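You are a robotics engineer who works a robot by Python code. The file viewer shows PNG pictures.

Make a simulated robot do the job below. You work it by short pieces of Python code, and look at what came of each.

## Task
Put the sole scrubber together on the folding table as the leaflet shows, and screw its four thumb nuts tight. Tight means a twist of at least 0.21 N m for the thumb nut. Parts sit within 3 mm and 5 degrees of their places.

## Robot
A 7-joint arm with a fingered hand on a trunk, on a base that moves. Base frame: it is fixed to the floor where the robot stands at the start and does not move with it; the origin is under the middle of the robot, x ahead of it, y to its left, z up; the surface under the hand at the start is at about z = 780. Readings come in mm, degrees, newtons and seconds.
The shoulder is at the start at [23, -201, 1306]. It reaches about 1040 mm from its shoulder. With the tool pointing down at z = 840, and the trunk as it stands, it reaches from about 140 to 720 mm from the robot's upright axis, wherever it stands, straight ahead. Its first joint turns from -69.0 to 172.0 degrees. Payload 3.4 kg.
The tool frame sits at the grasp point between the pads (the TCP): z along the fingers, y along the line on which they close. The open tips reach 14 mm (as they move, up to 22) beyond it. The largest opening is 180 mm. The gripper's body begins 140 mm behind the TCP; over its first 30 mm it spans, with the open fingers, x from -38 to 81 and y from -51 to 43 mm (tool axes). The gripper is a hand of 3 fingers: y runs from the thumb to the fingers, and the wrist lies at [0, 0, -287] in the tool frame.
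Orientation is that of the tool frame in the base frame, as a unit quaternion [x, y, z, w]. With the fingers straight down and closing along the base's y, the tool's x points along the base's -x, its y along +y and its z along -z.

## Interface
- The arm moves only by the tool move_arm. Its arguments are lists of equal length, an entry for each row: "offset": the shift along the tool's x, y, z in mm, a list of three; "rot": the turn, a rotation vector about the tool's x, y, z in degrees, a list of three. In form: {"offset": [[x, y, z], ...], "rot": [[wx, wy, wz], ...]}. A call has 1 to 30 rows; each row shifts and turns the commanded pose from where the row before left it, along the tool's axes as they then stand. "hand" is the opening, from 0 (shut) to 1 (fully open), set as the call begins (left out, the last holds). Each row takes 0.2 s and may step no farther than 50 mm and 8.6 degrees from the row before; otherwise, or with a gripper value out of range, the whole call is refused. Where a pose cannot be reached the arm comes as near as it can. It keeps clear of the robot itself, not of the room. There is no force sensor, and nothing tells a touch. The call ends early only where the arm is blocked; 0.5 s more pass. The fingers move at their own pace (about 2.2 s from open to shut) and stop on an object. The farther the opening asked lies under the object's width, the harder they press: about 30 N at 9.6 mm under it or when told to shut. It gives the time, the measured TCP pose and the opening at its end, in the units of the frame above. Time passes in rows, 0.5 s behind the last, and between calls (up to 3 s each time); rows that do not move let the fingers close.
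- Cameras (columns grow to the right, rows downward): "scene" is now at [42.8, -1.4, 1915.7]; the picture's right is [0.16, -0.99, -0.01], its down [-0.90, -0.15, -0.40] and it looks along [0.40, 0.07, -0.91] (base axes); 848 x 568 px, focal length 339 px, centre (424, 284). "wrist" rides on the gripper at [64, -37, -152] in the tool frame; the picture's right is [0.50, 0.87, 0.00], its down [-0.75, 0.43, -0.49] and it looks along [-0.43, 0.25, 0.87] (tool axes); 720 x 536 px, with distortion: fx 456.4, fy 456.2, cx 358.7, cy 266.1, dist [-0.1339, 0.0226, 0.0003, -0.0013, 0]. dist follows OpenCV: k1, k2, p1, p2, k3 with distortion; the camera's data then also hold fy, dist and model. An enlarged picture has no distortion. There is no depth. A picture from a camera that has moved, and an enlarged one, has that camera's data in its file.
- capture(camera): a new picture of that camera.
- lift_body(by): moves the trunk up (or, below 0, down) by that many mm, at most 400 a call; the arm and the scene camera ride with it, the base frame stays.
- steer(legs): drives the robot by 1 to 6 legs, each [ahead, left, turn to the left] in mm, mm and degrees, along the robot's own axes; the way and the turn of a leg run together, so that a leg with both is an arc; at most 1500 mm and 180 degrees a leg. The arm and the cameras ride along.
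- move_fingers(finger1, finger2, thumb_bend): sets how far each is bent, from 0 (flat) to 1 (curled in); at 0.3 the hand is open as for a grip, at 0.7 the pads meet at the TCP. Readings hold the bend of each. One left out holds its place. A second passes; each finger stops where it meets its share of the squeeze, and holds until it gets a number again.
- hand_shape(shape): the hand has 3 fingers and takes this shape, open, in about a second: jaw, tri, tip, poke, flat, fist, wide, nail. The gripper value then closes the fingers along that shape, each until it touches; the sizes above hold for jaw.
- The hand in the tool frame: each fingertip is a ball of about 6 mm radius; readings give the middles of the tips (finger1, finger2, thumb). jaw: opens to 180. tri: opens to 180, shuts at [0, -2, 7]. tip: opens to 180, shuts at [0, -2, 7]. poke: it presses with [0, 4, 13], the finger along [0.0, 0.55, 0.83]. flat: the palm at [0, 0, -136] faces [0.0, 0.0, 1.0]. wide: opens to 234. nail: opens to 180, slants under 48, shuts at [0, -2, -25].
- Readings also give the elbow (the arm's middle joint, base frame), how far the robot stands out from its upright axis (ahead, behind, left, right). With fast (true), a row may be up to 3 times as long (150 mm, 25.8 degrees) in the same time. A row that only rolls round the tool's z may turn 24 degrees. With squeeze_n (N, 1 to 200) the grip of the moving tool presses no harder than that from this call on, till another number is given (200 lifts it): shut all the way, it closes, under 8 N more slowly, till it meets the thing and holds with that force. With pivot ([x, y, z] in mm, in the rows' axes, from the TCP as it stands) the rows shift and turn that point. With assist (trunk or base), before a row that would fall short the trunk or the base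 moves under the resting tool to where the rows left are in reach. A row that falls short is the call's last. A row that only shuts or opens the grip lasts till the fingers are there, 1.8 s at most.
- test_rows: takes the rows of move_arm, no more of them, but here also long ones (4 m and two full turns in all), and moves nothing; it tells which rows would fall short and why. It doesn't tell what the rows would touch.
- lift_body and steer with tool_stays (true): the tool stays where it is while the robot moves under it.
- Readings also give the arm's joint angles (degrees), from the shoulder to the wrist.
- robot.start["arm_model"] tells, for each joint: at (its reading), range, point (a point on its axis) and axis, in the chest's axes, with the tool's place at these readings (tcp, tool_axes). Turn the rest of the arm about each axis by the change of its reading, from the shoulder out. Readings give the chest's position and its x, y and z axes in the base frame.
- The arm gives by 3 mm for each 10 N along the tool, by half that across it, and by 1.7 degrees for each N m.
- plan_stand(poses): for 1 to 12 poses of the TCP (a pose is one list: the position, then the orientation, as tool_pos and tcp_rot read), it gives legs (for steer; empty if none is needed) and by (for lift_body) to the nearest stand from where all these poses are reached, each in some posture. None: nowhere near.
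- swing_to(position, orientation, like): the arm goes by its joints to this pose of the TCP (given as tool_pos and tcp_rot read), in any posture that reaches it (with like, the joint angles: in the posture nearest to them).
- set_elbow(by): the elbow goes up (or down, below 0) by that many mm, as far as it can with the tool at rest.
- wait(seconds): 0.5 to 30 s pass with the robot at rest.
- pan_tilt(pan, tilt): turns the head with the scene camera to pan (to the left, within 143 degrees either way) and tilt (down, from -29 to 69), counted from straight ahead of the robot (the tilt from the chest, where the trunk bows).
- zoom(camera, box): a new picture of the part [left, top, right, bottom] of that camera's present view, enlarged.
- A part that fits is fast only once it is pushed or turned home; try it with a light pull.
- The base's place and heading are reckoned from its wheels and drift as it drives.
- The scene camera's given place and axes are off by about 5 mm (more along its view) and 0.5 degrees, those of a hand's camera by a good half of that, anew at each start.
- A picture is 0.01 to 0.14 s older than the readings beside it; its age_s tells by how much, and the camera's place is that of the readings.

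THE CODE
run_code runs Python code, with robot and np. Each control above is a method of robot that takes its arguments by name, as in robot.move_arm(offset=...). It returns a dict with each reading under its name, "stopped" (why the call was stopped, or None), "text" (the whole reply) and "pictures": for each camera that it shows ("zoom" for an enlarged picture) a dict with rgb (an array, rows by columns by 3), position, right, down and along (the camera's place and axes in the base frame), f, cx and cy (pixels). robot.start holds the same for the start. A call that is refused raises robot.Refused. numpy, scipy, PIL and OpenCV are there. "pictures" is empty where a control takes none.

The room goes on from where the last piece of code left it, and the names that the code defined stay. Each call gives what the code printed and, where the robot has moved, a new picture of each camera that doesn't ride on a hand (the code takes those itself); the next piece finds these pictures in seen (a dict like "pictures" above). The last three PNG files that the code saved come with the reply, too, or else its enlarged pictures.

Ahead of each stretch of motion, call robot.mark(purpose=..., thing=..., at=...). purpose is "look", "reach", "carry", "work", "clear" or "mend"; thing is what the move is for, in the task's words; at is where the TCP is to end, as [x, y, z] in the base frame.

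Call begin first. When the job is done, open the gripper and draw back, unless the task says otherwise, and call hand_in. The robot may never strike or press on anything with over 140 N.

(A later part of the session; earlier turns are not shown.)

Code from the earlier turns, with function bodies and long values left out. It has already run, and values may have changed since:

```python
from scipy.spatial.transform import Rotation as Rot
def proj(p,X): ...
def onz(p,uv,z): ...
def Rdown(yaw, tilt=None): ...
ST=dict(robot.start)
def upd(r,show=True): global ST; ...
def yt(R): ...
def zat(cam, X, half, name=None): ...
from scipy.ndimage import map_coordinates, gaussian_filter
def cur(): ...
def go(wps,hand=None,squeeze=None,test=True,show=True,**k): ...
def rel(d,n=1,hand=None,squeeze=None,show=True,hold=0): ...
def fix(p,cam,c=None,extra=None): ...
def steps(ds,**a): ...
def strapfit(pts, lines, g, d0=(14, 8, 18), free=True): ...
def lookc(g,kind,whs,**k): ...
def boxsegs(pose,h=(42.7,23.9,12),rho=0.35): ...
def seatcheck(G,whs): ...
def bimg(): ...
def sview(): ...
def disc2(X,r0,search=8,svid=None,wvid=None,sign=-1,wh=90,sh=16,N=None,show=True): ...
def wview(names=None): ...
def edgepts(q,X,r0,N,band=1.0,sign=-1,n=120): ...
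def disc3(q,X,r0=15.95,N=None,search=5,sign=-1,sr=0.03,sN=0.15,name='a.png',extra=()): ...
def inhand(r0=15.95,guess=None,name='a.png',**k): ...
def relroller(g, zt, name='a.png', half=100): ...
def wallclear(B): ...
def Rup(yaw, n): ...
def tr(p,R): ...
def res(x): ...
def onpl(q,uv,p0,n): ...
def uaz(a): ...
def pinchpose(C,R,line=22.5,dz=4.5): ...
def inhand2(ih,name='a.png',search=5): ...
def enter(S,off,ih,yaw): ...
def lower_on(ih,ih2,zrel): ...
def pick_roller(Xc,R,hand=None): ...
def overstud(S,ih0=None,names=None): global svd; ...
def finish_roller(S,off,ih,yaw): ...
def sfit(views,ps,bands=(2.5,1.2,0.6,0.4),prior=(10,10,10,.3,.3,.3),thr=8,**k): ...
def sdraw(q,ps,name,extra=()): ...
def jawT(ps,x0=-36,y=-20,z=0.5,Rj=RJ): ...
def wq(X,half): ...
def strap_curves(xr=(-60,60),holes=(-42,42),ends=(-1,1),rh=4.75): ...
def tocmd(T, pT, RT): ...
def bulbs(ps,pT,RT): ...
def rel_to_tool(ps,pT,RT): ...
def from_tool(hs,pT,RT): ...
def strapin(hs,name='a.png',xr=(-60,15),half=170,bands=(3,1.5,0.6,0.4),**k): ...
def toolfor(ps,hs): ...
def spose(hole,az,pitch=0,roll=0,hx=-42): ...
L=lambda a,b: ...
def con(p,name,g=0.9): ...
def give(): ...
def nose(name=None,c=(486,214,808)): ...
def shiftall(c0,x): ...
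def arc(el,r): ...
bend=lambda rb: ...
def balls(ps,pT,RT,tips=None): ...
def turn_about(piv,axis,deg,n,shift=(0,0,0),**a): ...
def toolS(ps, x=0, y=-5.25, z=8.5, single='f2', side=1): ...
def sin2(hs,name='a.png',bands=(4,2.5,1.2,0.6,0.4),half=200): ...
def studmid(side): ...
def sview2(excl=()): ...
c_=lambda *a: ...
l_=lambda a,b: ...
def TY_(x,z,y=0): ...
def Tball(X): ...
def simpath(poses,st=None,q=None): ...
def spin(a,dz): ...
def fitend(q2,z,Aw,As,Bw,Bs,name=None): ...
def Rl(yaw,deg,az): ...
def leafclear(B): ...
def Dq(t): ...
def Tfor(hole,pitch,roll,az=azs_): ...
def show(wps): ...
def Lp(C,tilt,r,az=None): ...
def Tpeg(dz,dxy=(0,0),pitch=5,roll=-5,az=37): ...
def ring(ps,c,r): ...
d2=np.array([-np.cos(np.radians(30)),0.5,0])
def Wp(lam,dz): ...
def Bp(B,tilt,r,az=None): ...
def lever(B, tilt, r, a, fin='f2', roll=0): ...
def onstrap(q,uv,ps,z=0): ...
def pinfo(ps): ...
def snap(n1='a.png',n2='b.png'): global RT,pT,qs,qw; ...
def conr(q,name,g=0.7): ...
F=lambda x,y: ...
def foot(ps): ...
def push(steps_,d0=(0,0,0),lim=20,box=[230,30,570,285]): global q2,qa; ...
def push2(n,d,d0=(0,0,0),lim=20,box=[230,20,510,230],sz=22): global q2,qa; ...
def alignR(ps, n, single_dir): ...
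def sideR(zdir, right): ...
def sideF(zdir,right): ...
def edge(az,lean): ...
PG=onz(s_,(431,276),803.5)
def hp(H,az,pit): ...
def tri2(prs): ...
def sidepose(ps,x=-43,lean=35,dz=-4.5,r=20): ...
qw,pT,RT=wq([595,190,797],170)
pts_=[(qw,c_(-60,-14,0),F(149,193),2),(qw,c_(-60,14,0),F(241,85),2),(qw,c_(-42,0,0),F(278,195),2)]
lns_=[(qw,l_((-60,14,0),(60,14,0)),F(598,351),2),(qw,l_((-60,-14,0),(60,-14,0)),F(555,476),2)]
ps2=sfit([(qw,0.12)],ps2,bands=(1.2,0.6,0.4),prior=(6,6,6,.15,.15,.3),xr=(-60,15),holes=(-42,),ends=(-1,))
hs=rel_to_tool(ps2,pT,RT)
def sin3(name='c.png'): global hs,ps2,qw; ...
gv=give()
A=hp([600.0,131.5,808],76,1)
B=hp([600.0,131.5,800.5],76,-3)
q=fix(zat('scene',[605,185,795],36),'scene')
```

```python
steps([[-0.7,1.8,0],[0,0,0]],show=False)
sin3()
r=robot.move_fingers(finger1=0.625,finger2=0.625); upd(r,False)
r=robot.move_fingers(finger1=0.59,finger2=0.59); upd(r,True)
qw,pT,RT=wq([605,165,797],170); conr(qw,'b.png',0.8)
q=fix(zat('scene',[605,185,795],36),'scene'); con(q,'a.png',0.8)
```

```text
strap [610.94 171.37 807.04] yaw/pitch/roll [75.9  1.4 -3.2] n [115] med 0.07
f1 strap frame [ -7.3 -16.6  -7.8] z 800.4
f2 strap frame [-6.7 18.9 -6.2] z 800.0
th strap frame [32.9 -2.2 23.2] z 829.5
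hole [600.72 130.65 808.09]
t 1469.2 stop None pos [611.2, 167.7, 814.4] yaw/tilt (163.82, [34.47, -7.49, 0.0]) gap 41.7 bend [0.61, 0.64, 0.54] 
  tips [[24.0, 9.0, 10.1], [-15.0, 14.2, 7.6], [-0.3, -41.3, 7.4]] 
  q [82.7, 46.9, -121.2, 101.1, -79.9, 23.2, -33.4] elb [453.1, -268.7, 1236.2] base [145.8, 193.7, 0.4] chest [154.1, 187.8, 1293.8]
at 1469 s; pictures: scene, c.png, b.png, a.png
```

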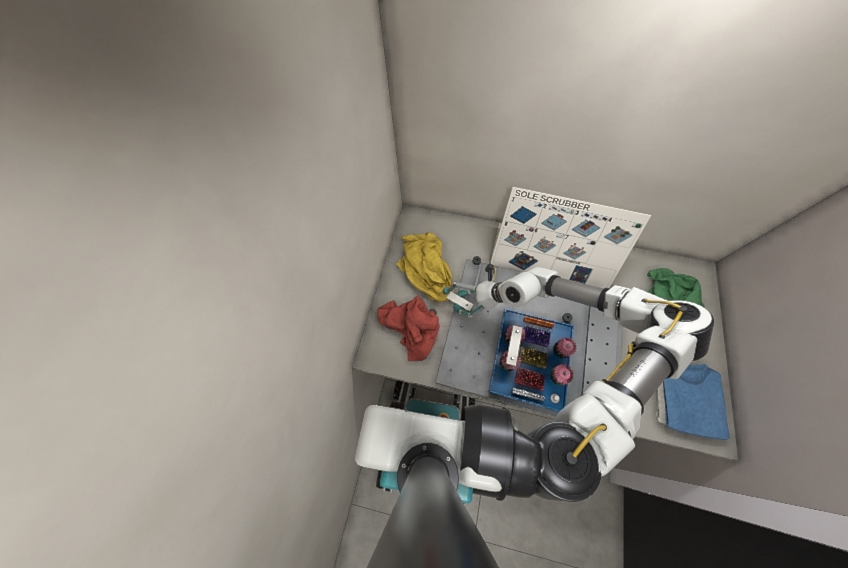

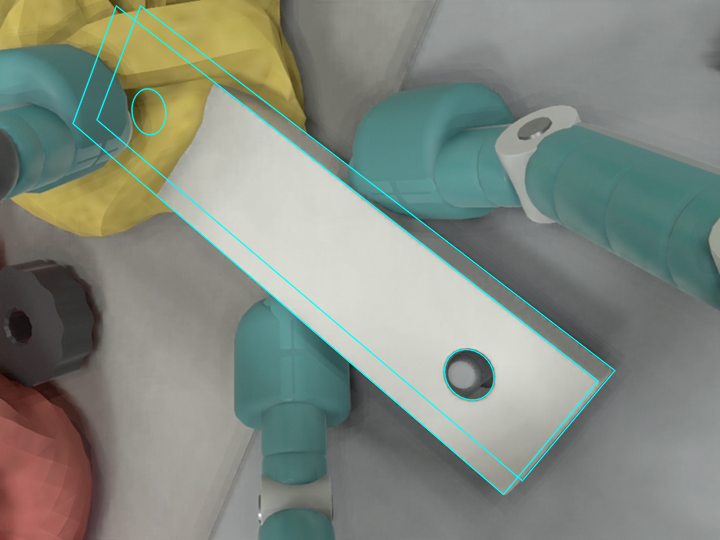

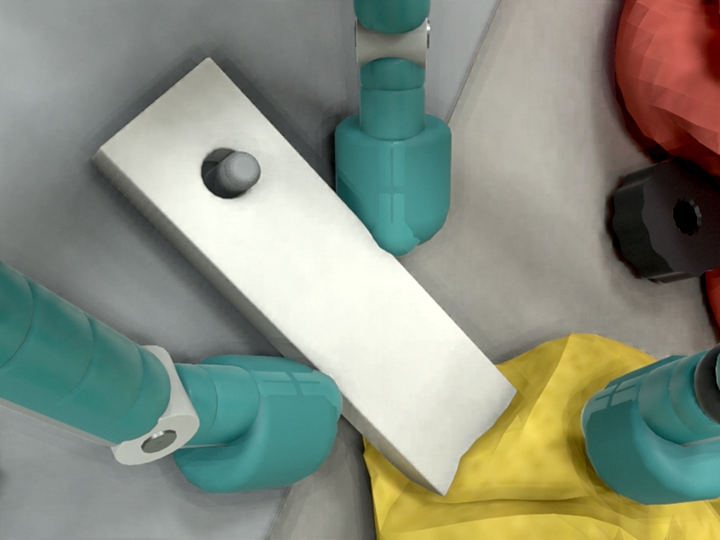

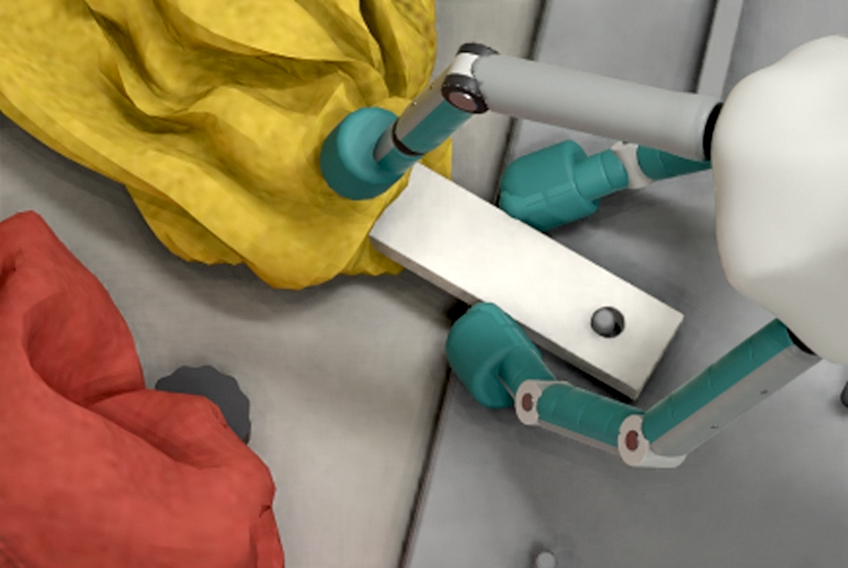

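```python
steps([[0,0,3],[0,0,3],[0,0,2],[0,0,0],[0,0,0]],show=False); print(ST['bend'],give())
robot.mark(purpose='mend',thing='yellow shirt caught on the second strap',at=[655,260,850])
A=(cur()[0]+[0,0,30],cur()[1]); B=(np.array([648,250,868.]),Rdown(100)); C=(np.array([648,252,868.]),Rdown(42))
simpath([A,B,C])
go([A],v=14,w=4)
q=fix(zat('scene',[625,205,795],36),'scene'); con(q,'a.png',0.8)
qw,pT,RT=wq([635,220,797],190); conr(qw,'b.png',0.8)
```

```text
[0.59, 0.59, 0.54] [ 0.05 -1.96 -0.89]
[609. 169. 848.] (163.89, [34.6, -6.75, 0.0]) [  86.   49. -120.  104.  -78.   26.  -33.] 0.0 {'right': (375, 'elbow'), 'left': (335, 'cam'), 'far': (274, 'cam'), 'table': (155, 'hand')}
[648. 250. 868.] (100.0, [0.0, 0.0, 0.0]) [  98.   11. -122.   83.  -78.   60.   57.] 0.1 {'right': (611, 'elbow'), 'left': (153, 'wrist'), 'far': (218, 'wrist'), 'table': (205, 'hand')}
[648. 252. 868.] (42.0, [0.0, 0.0, 0.0]) [ 100.    9. -126.   83.  -74.   57.  114.] 0.1 {'right': (622, 'elbow'), 'left': (150, 'wrist'), 'far': (218, 'wrist'), 'table': (205, 'hand')}
t 1472.8 stop None pos [610.0, 169.6, 847.8] yaw/tilt (163.84, [34.39, -7.0, 0.0]) gap 48.5 bend [0.59, 0.59, 0.54] 
  tips [[26.7, 15.2, 6.9], [-27.4, 15.3, 6.8], [-0.3, -41.3, 7.4]] 
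  q [86.4, 48.4, -120.5, 104.5, -80.3, 26.5, -30.4] elb [447.8, -271.1, 1255.9] base [145.9, 193.8, 0.4] chest [154.7, 187.6, 1293.0]
  cmd [608.55 169.46 848.09] (163.89, [34.6, -6.75, 0.0]) meas-cmd [ 1.45  0.14 -0.29] [-0.2  -0.21 -0.12]
at 1473 s; pictures: scene, a.png, b.png
```

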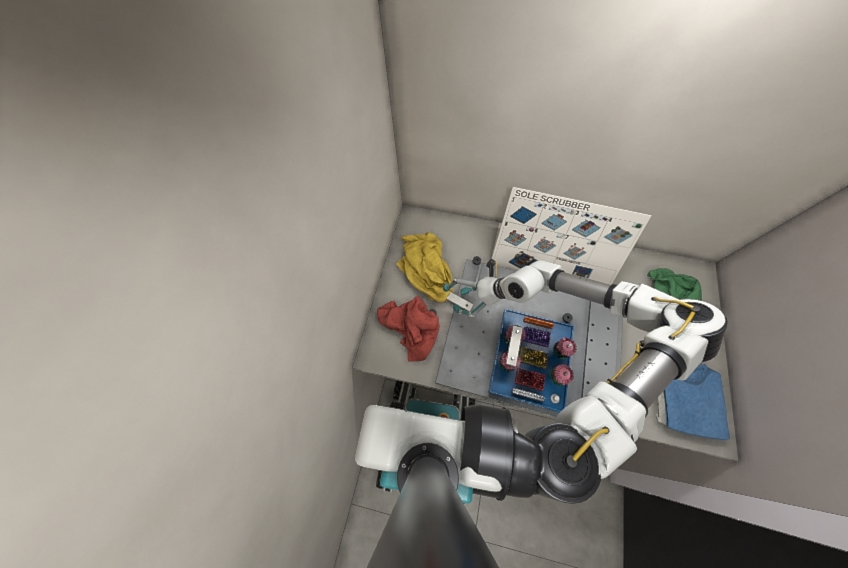

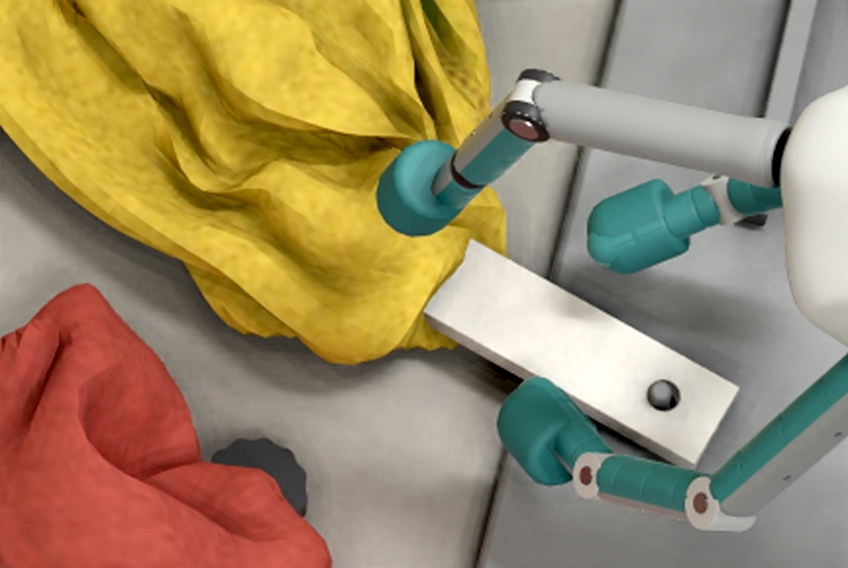

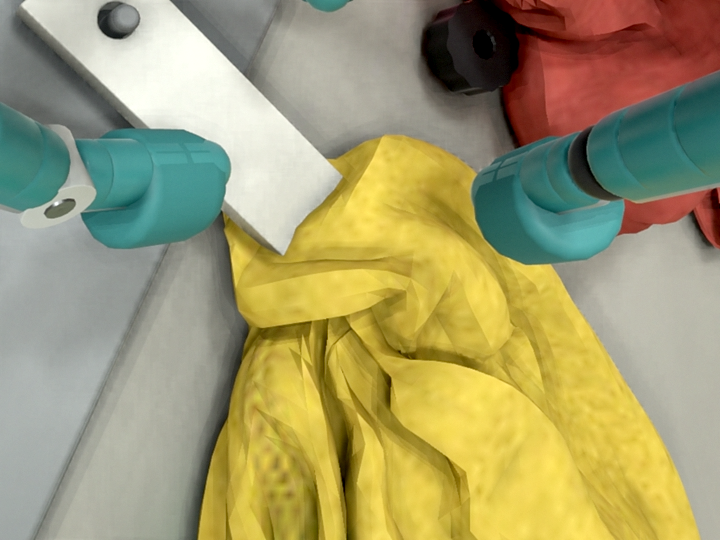

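```python
qw0=qw; q0=q
ps=sfit([(qw,0.12)],spose([600,131,797.5],66,0,0),bands=(4,2.5,1.2,0.6,0.4),prior=(3,3,1,.1,.1,.3),xr=(-60,15),holes=(),ends=(-1,)); print(ps[0]+ps[1].apply([42,0,0]))
sdraw(qw,ps,'c.png')
B=(np.array([650,225,866.]),Rdown(105)); C=(np.array([668,238,862.]),Rdown(42))
go([B,C],v=30,w=8)
qw,pT,RT=wq([660,230,797],170); sdraw(qw,ps,'b.png')
q=fix(zat('scene',[650,225,795],36),'scene'); sdraw(q,ps,'a.png')
```

```text
strap [613.83 169.99 797.57] yaw/pitch/roll [68.6  0.6  0.2] n [47] med 0.11
[629.18 209.08 797.1 ]
t 1477.1 stop None pos [668.1, 238.7, 862.2] yaw/tilt (42.09, [-0.19, 0.17, 0.0]) gap 48.6 bend [0.59, 0.59, 0.54] 
  tips [[26.7, 15.2, 6.9], [-27.4, 15.3, 6.8], [-0.3, -41.3, 7.4]] 
  q [96.1, 11.0, -122.9, 78.8, -77.3, 60.5, 111.1] elb [555.7, -52.0, 1321.0] base [145.9, 193.8, 0.4] chest [155.5, 191.0, 1302.1]
  cmd [668. 238. 862.] (42.0, [0.0, 0.0, 0.0]) meas-cmd [0.1 0.7 0.2] [-0.19  0.17  0.09]
at 1477 s; pictures: scene, c.png, b.png, a.png
```

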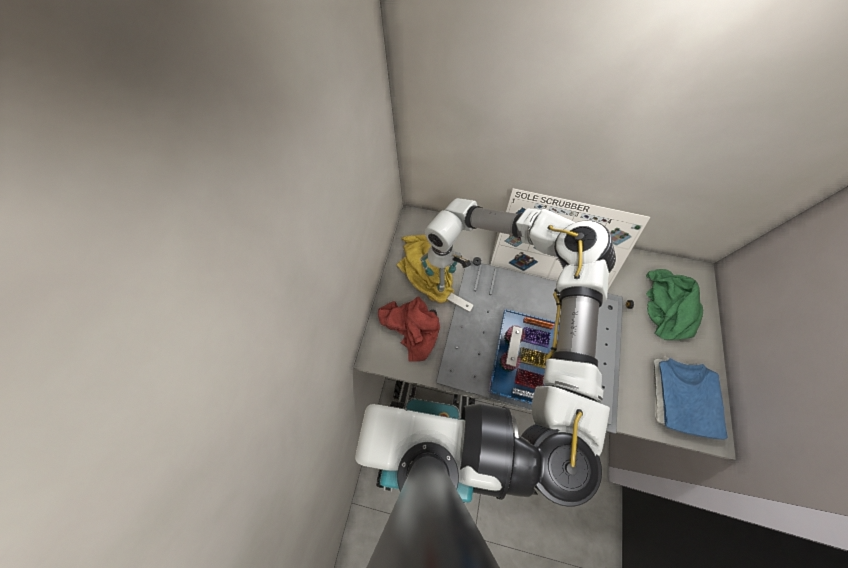

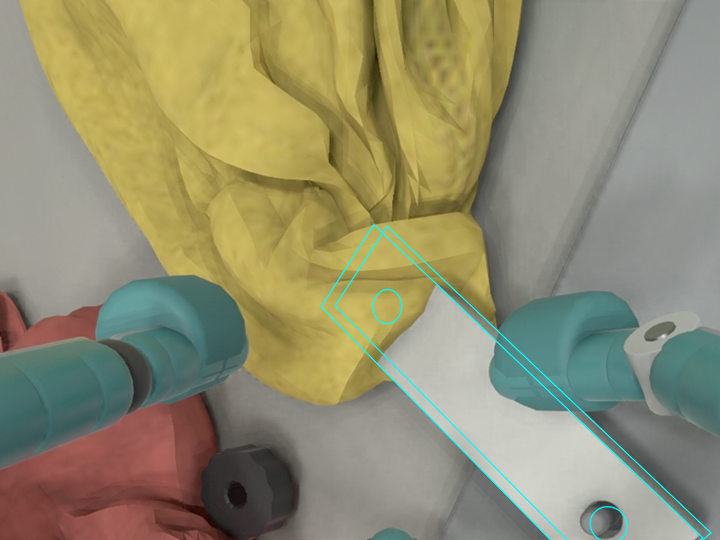

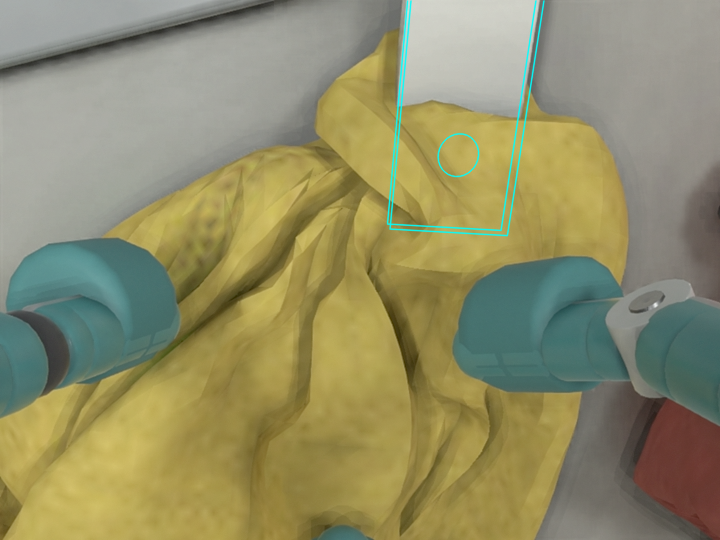

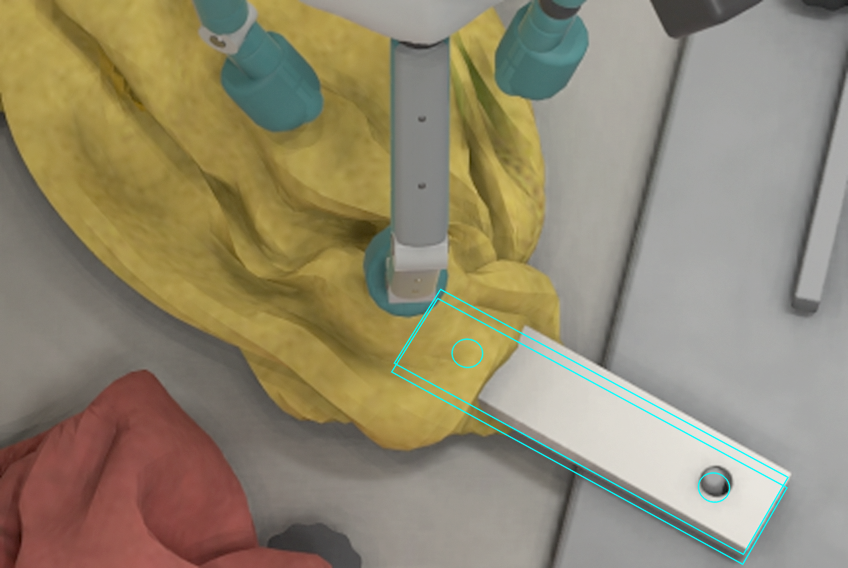

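```python
for uv in [(350,190),(300,270),(230,275),(370,262),(310,330),(200,240),(160,350),(410,380)]:
    print(uv,onz(qw,uv,795).round(0),onz(qw,uv,810).round(0))
# dense stereo between the two wrist pictures for the height of the pile
from scipy.ndimage import map_coordinates, uniform_filter
def hmap(qa_,qb_,xs,ys,zs,win=9):
    X,Y=np.meshgrid(xs,ys,indexing='ij'); ga=gaussian_filter(qa_['rgb'].astype(np.float32).mean(2),1); gb=gaussian_filter(qb_['rgb'].astype(np.float32).mean(2),1); S=[]
    for z in zs:
        Pn=np.stack([X.ravel(),Y.ravel(),np.full(X.size,z)],1); I=[]
        for q_,g_ in ((qa_,ga),(qb_,gb)):
            uv=proj(q_,Pn); I.append(map_coordinates(g_,[uv[:,1],uv[:,0]],order=1,mode='nearest').reshape(X.shape))
        a,b=I; ma,mb=uniform_filter(a,win),uniform_filter(b,win)
        S.append((uniform_filter(a*b,win)-ma*mb)/np.sqrt((uniform_filter(a*a,win)-ma**2+1)*(uniform_filter(b*b,win)-mb**2+1)))
    S=np.array(S); return zs[S.argmax(0)],S.max(0)
xs=np.arange(630,720,1.);ys=np.arange(190,280,1.);Z,Sc=hmap(qw0,qw,xs,ys,np.arange(777,835,1.),15)
print('   ',ys[5::8])
for i in range(5,len(xs),8): print(xs[i],np.where(Sc[i,5::8]>0.6,Z[i,5::8],0).astype(int))
```

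```text
(350, 190) [655. 209. 795.] [655. 206. 810.]
(300, 270) [672. 223. 795.] [671. 219. 810.]
(230, 275) [689. 219. 795.] [686. 215. 810.]
(370, 262) [655. 227. 795.] [655. 223. 810.]
(310, 330) [675. 238. 795.] [673. 234. 810.]
(200, 240) [692. 209. 795.] [690. 206. 810.]
(160, 350) [712. 231. 795.] [708. 227. 810.]
(410, 380) [654. 259. 795.] [654. 253. 810.]
    [195. 203. 211. 219. 227. 235. 243. 251. 259. 267. 275.]
635.0 [802 820 830   0   0   0   0   0   0   0 810]
643.0 [802 825 828 831   0 786 778   0   0   0 810]
651.0 [814 813 826 830 834 829 796 785   0   0   0]
659.0 [807 814   0 824 834 834 834 834 833 831   0]
667.0 [793 817 818 823 823 830 833 832 832 833 828]
675.0 [791 818 819 820 823 829 830 830 834   0   0]
683.0 [790 812 819 820 821 824 828 830   0   0 794]
691.0 [788 810 819 820 821   0 822 822   0   0   0]
699.0 [786   0   0 820 821   0   0   0   0 777   0]
707.0 [784   0   0   0 822 818   0   0   0   0   0]
715.0 [784   0   0   0   0 819 834 806   0   0   0]
at 1477 s; pictures: none, as the robot has not moved
```

```python
r=robot.move_fingers(finger1=0.585,finger2=0.585,thumb_bend=0.585); upd(r,False)
go([(np.array([684,219,856.]),Rdown(110)),(np.array([684,219,822.]),Rdown(110))],v=20,w=8,blend=12)
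qw,pT,RT=wq([665,215,810],170); conr(qw,'b.png',0.8)
q=fix(zat('scene',[650,205,795],40),'scene'); con(q,'a.png',0.8)
```

```text
t 1481.1 stop None pos [684.3, 219.1, 822.7] yaw/tilt (110.04, [0.07, 0.09, 0.0]) gap 42.8 bend [0.58, 0.58, 0.58] 
  tips [[28.8, 16.9, 6.9], [-29.5, 15.9, 6.5], [0.4, -33.5, 7.6]] 
  q [90.2, 12.9, -120.8, 74.2, -81.3, 60.4, 39.4] elb [553.4, -64.9, 1283.1] base [145.9, 193.8, 0.4] chest [155.4, 190.9, 1302.6]
  cmd [684. 219. 822.] (110.0, [0.0, 0.0, 0.0]) meas-cmd [0.3 0.1 0.7] [0.07 0.09 0.04]
at 1481 s; pictures: scene, b.png, a.png
```

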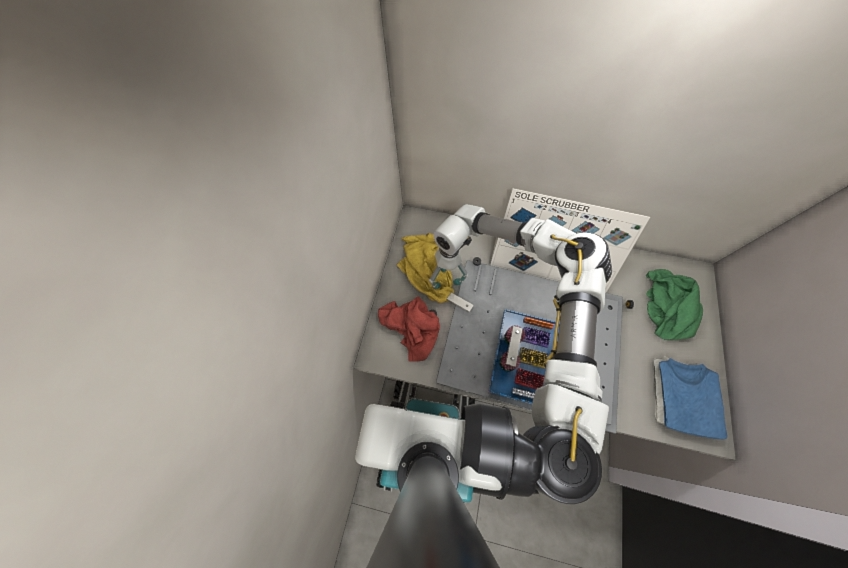

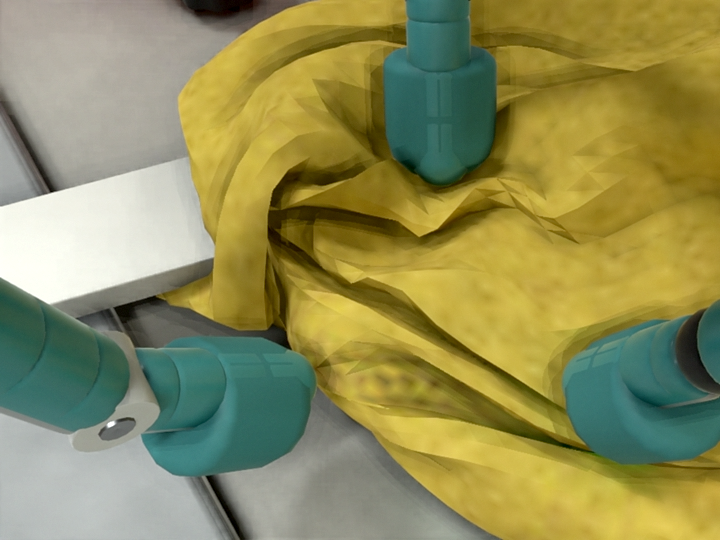

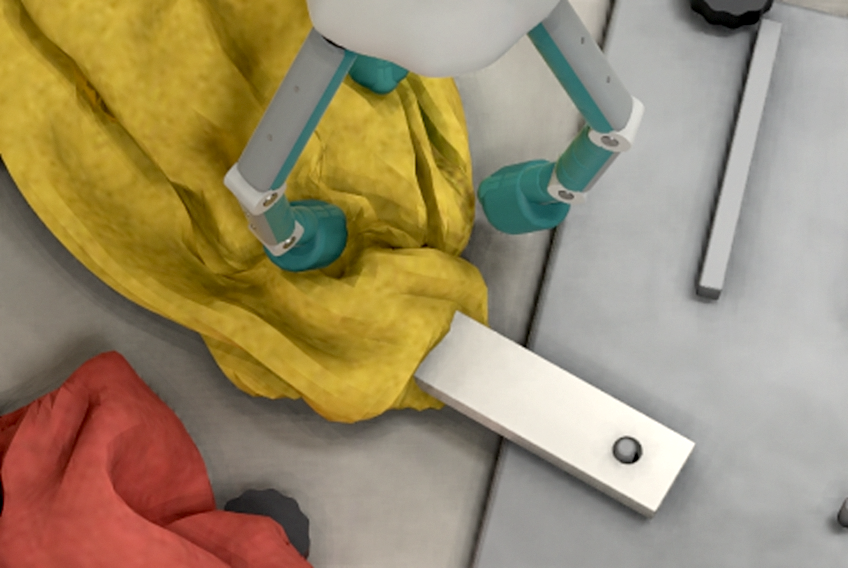

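```python
def strapnow(name='a.png',half=24,bands=(3,1.5,0.8,0.5)):
    global ps,q,qw
    H=ps[0]+ps[1].apply([-15,0,0])
    q=fix(zat('scene',H,half),'scene'); qw,pT,RT=wq(H,170)
    ps=sfit([(q,0.3),(qw,0.2)],ps,bands=bands,prior=(3,3,3,.1,.1,.2),xr=(-60,15),holes=(),ends=(-1,)); sdraw(q,ps,name); print('hole',ps[0]+ps[1].apply([-42,0,0]),'far',ps[0]+ps[1].apply([60,0,0]))
strapnow(); sdraw(qw,ps,'b.png')
```

```text
strap [614.97 170.01 802.7 ] yaw/pitch/roll [68.  -0.2  1.6] n [91, 25] med 0.12
hole [599.27 131.06 802.58] far [637.41 225.66 802.87]
at 1481 s; pictures: a.png, b.png
```

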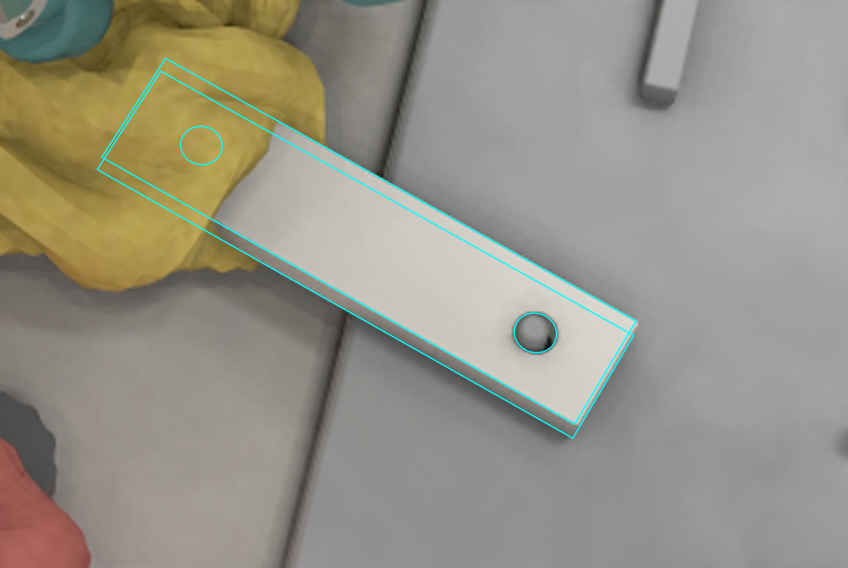

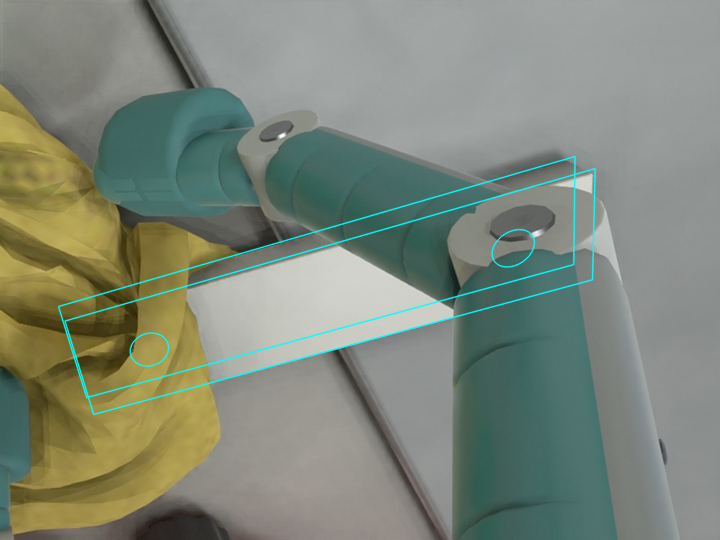

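```python
p0,R0=cur(); Bf=p0+R0.apply(d2*33+[0,0,7]); R_=Rl(110,13,320); pN=Bf-R_.apply(d2*33+[0,0,7])+uaz(10)*3
print(pN)
go([(pN,R_)],v=8,w=4,squeeze=200,show=False); print(give())
r=robot.move_fingers(finger1=0.745,finger2=0.745,thumb_bend=0.745); upd(r,False)
rel([0,0,0],3)
qw,pT,RT=wq([665,215,810],170); conr(qw,'b.png',0.8)
q=fix(zat('scene',[640,190,795],34),'scene'); con(q,'a.png',0.8)
```

```text
[687.51 219.05 814.4 ]
[-1.01  1.35 -0.2 ]
t 1484.7 stop None pos [686.6, 220.6, 814.4] yaw/tilt (110.16, [7.98, 9.83, 0.0]) gap 0.0 bend [0.69, 0.69, 0.7] 
  tips [[7.9, 4.8, 5.1], [-8.0, 5.4, 5.2], [0.3, -8.2, 8.1]] 
  q [83.7, 16.2, -115.1, 65.1, -70.7, 63.6, 22.9] elb [546.7, -85.1, 1244.4] base [145.9, 193.8, 0.4] chest [155.5, 190.5, 1302.6]
  cmd [687.51 219.05 814.4 ] (110.0, [8.36, 9.96, 0.0]) meas-cmd [-0.91  1.55  0.  ] [-0.34 -0.15  0.18]
at 1485 s; pictures: scene, b.png, a.png
```

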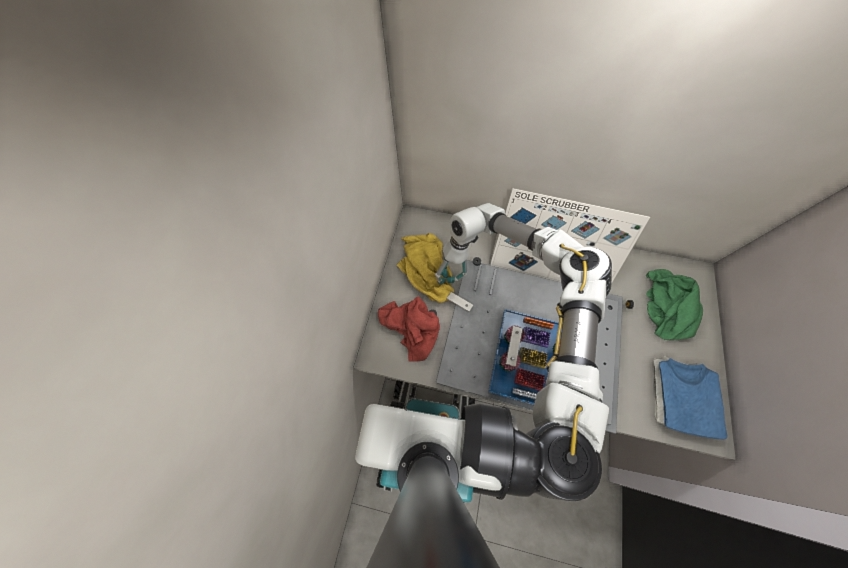

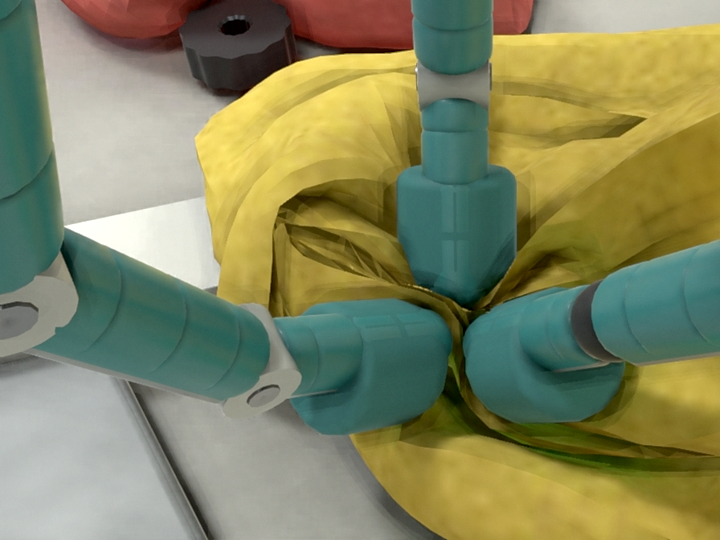

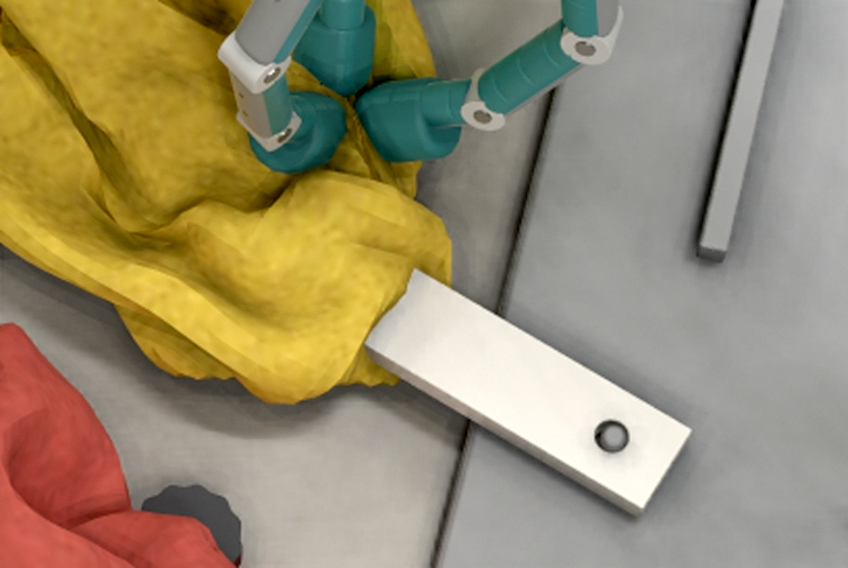

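```python
robot.mark(purpose='mend',thing='yellow shirt pulled off the second strap',at=[655,290,812])
PGx=np.array([600,131.5,0])
def onl(az,d,z=813): return PGx+uaz(az)*d+[0,0,z]
W=[(onl(56,128,816),Rl(128,8,300)),(onl(71,138,813),Rl(158,12,251))]
simpath(W)
go(W,v=12,w=7,blend=10)
def look2(half=44):
    global q,qw
    q=fix(zat('scene',onl(71,75,800),half),'scene'); con(q,'a.png',0.8)
    qw,pT,RT=wq(cur()[0]-uaz(71)*30+[0,0,-10],190); conr(qw,'b.png',0.8)
look2()
```

```text
[672. 238. 816.] (128.0, [6.93, 4.0, 0.0]) [  86.   17. -116.   74.  -78.   59.   15.] 0.2 {'right': (577, 'elbow'), 'left': (188, 'hand'), 'far': (179, 'wrist'), 'table': (151, 'hand')}
[645. 262. 813.] (158.0, [11.35, -3.91, 0.0]) [  88.   19. -118.   86.  -91.   49.    1.] 0.0 {'right': (565, 'elbow'), 'left': (180, 'hand'), 'far': (237, 'wrist'), 'table': (146, 'hand')}
t 1487.1 stop None pos [644.7, 262.5, 814.3] yaw/tilt (157.85, [11.39, -3.98, 0.0]) gap 0.0 bend [0.69, 0.69, 0.7] 
  tips [[7.7, 5.6, 5.5], [-8.0, 5.4, 5.2], [1.0, -7.4, 6.5]] 
  q [87.2, 17.8, -117.1, 85.9, -91.5, 49.7, 1.6] elb [546.7, -98.9, 1264.8] base [145.9, 193.8, 0.4] chest [155.2, 189.8, 1302.6]
  cmd [644.93 261.98 813.  ] (158.0, [11.35, -3.91, 0.0]) meas-cmd [-0.23  0.52  1.3 ] [ 0.05 -0.05 -0.15]
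at 1487 s; pictures: scene, a.png, b.png
```

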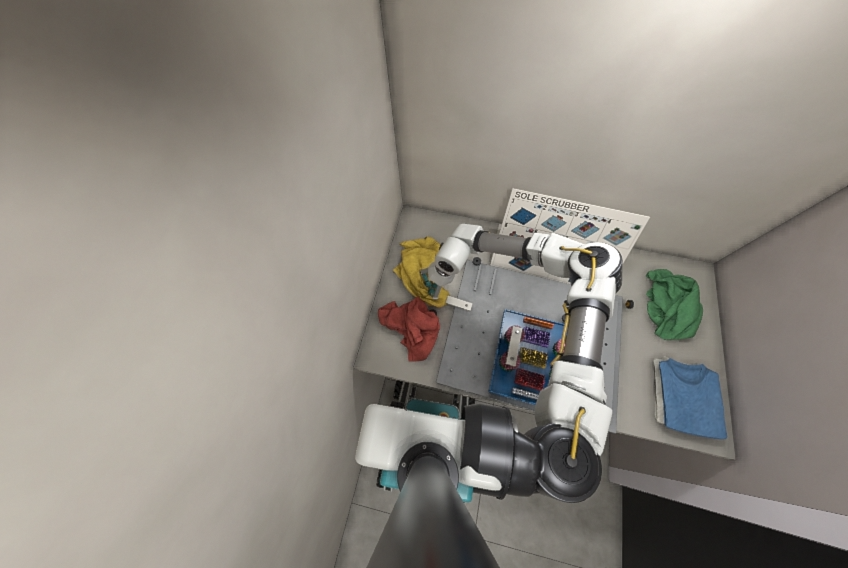

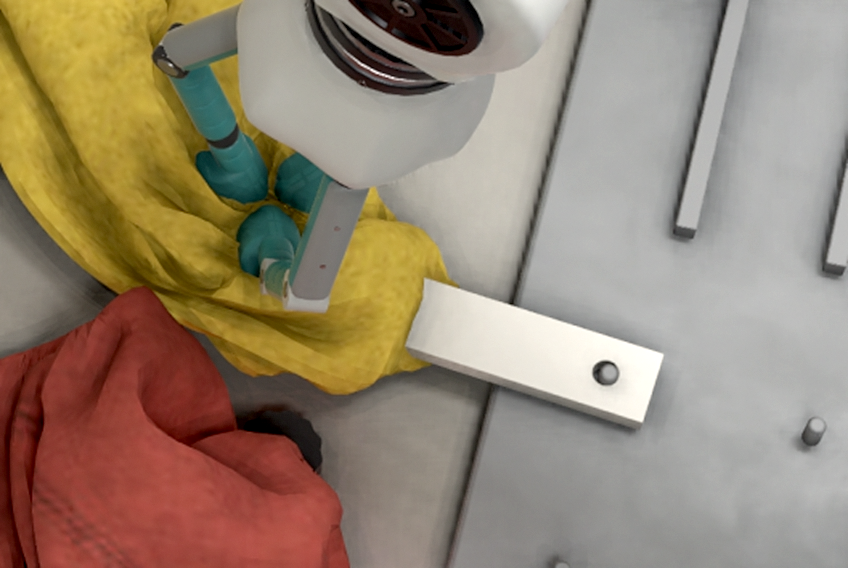

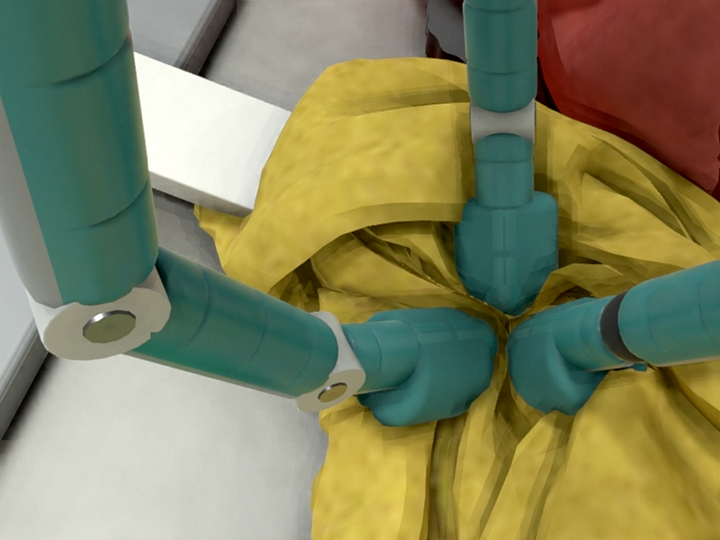

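```python
import cv2
def ortho(q_,c,z,half=25,res=0.25):
    xs=np.arange(-half,half,res); X,Y=np.meshgrid(xs+c[0],xs+c[1],indexing='ij'); uv=proj(q_,np.stack([X.ravel(),Y.ravel(),np.full(X.size,z)],1))
    g_=q_['rgb'].astype(np.float32).mean(2); return map_coordinates(g_,[uv[:,1],uv[:,0]],order=1,mode='nearest').reshape(X.shape).astype(np.float32)
def matshift(ref=None):
    q_=fix(zat('scene',[560,100,795],30),'scene')
    if ref is None: return ortho(q_,(523,141),797,14)
    big=ortho(q_,(523,141),797,34); m=cv2.matchTemplate(big,ref,cv2.TM_CCOEFF_NORMED); i=np.unravel_index(m.argmax(),m.shape); return (np.array(i)*0.25-20).round(1),round(float(m.max()),2)
MREF=matshift()
u71=uaz(71)
def pull(n,d=6,dz=-0.5):
    for k in range(n):
        rel(u71*d+[0,0,dz],2,show=False); gv=give(); ms=matshift(MREF)
        print(round(float((cur()[0]-PGx)@u71)),'give along',(-gv@u71).round(1),gv.round(1),'rot',np.degrees((Rot.from_quat(ST['tcp_rot'])*cur()[1].inv()).as_rotvec()).round(1),ST['bend'],'mat',ms)
        if np.linalg.norm(ms[0])>2.5 or -gv@u71>5: break
    look2()
pull(5)
```

```text
144 give along 0.2 [-0.3 -0.2  0.8] rot [ 0.1  0.1 -0. ] [0.69, 0.69, 0.7] mat (array([0., 0.]), 0.99)
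150 give along 1.8 [-1.6 -1.3 -0.8] rot [-0.   0.1 -0. ] [0.69, 0.69, 0.7] mat (array([0., 0.]), 0.99)
156 give along 2.2 [ 0.5 -2.5 -0.3] rot [-0.3  0.2  0.1] [0.69, 0.69, 0.7] mat (array([0., 0.]), 0.99)
162 give along 3.4 [-3.3 -2.5 -1.4] rot [-0.4  0.2  0.1] [0.69, 0.69, 0.7] mat (array([0., 0.]), 0.99)
168 give along 1.7 [-0.9 -1.4 -0.7] rot [-0.4  0.2  0.1] [0.7, 0.69, 0.71] mat (array([0., 0.]), 0.98)
at 1493 s; pictures: scene, a.png, b.png
```

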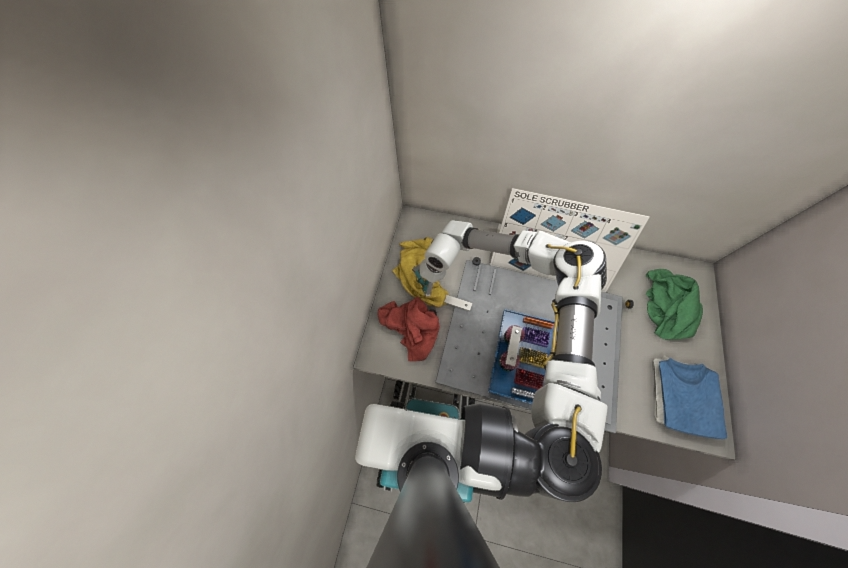

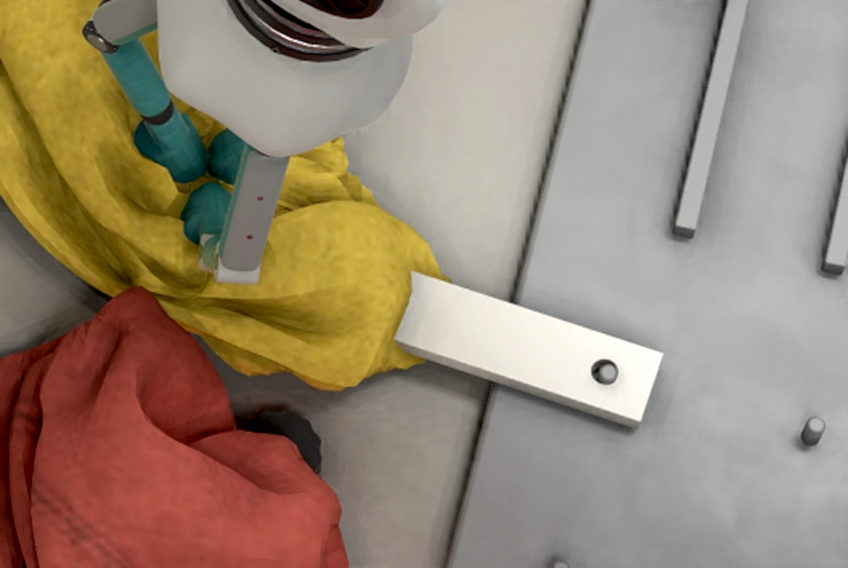

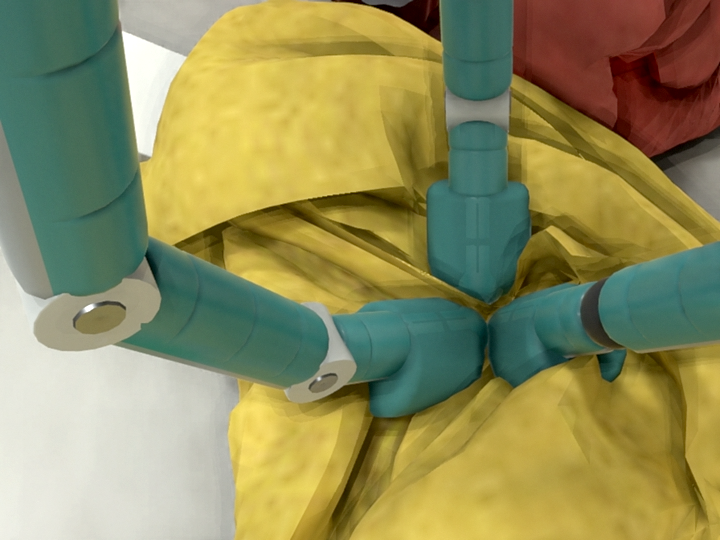

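```python
r=robot.move_fingers(finger1=0.775,finger2=0.775,thumb_bend=0.765); upd(r,True)
pull(4,dz=-0.3)
```

```text
t 1493.6 stop None pos [653.9, 289.3, 809.8] yaw/tilt (158.1, [11.1, -3.67, 0.0]) gap 0.1 bend [0.7, 0.69, 0.71] 
  tips [[5.7, 4.1, 3.1], [-6.8, 9.3, 5.3], [0.2, -3.5, 5.5]] 
  q [85.9, 13.7, -116.1, 81.1, -90.3, 50.9, 0.8] elb [550.7, -70.3, 1257.7] base [145.9, 193.8, 0.4] chest [155.5, 188.0, 1303.1]
174 give along 4.4 [-2.7 -3.7  0.4] rot [-0.5  0.3  0. ] [0.7, 0.69, 0.71] mat (array([0., 0.]), 0.98)
180 give along 5.1 [-1.6 -4.8 -1.2] rot [-0.6  0.3 -0. ] [0.7, 0.69, 0.72] mat (array([0., 0.]), 0.98)
at 1496 s; pictures: scene, a.png, b.png
```

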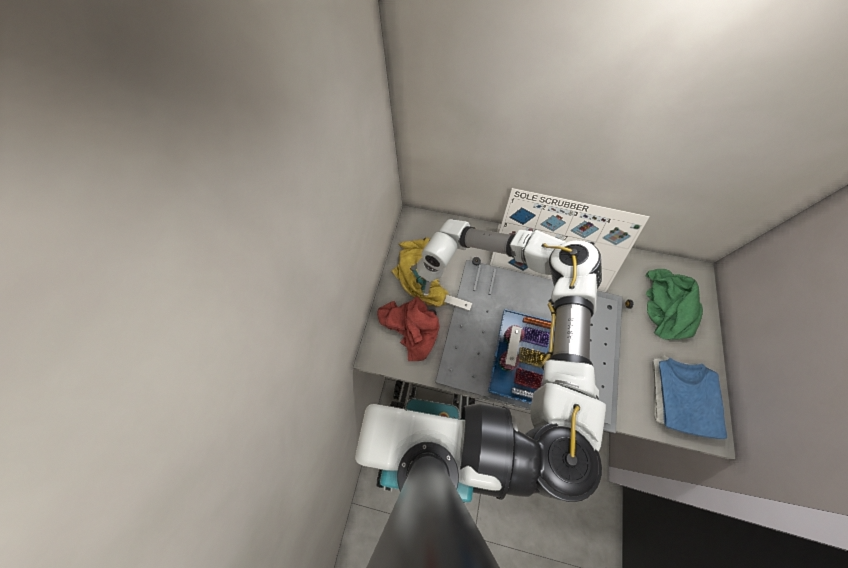

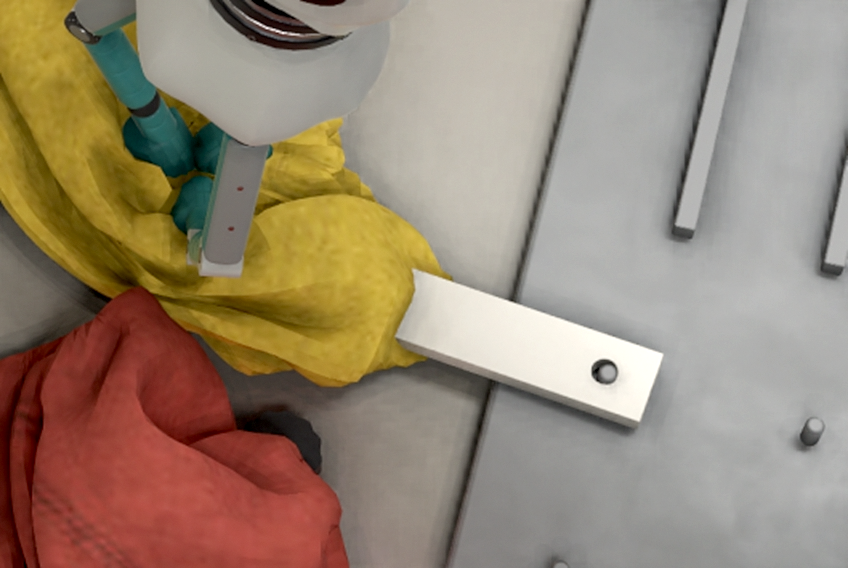

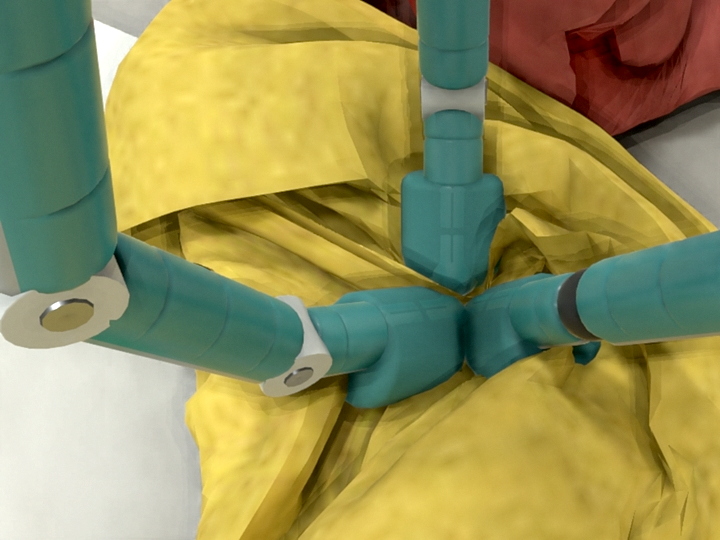

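```python
def pull(n,d=4,dz=0,lim=9.5):
    last=0
    for k in range(n):
        rel(u71*d+[0,0,dz],1,show=False); gv=give(); ms=matshift(MREF); f=-gv@u71
        print(round(float((cur()[0]-PGx)@u71)),'give along',f.round(1),gv.round(1),'rot',np.degrees((Rot.from_quat(ST['tcp_rot'])*cur()[1].inv()).as_rotvec()).round(1),ST['bend'],ST['fingertips'][2],'mat',ms)
        if np.linalg.norm(ms[0]-pull.m0)>2.0 or f>lim or (last>4 and f<last-3): break
        last=f
    pull.m0=ms[0]; look2()
pull.m0=np.zeros(2)
pull(6)
```

```text
184 give along 5.7 [-3.5 -4.8 -1.5] rot [-0.7  0.3 -0. ] [0.7, 0.68, 0.72] [-0.4, -1.1, 4.9] mat (array([0. , 0.2]), 0.97)
188 give along 6.3 [-3.  -5.7 -1.6] rot [-0.7  0.3 -0. ] [0.7, 0.68, 0.72] [-0.4, -1.1, 4.9] mat (array([0. , 0.2]), 0.97)
192 give along 6.7 [-2.7 -6.1 -2.7] rot [-0.7  0.3 -0. ] [0.7, 0.68, 0.73] [-0.7, -0.2, 5.2] mat (array([0. , 0.5]), 0.97)
196 give along 8.0 [-2.4 -7.6 -2.4] rot [-0.7  0.3  0.1] [0.7, 0.68, 0.73] [0.2, 0.2, 4.3] mat (array([0. , 0.2]), 0.96)
200 give along 3.1 [-1.5 -2.8 -0.9] rot [-0.5  0.3  0.1] [0.7, 0.68, 0.73] [0.1, 0.4, 4.6] mat (array([0. , 0.5]), 0.96)
at 1503 s; pictures: scene, a.png, b.png
```

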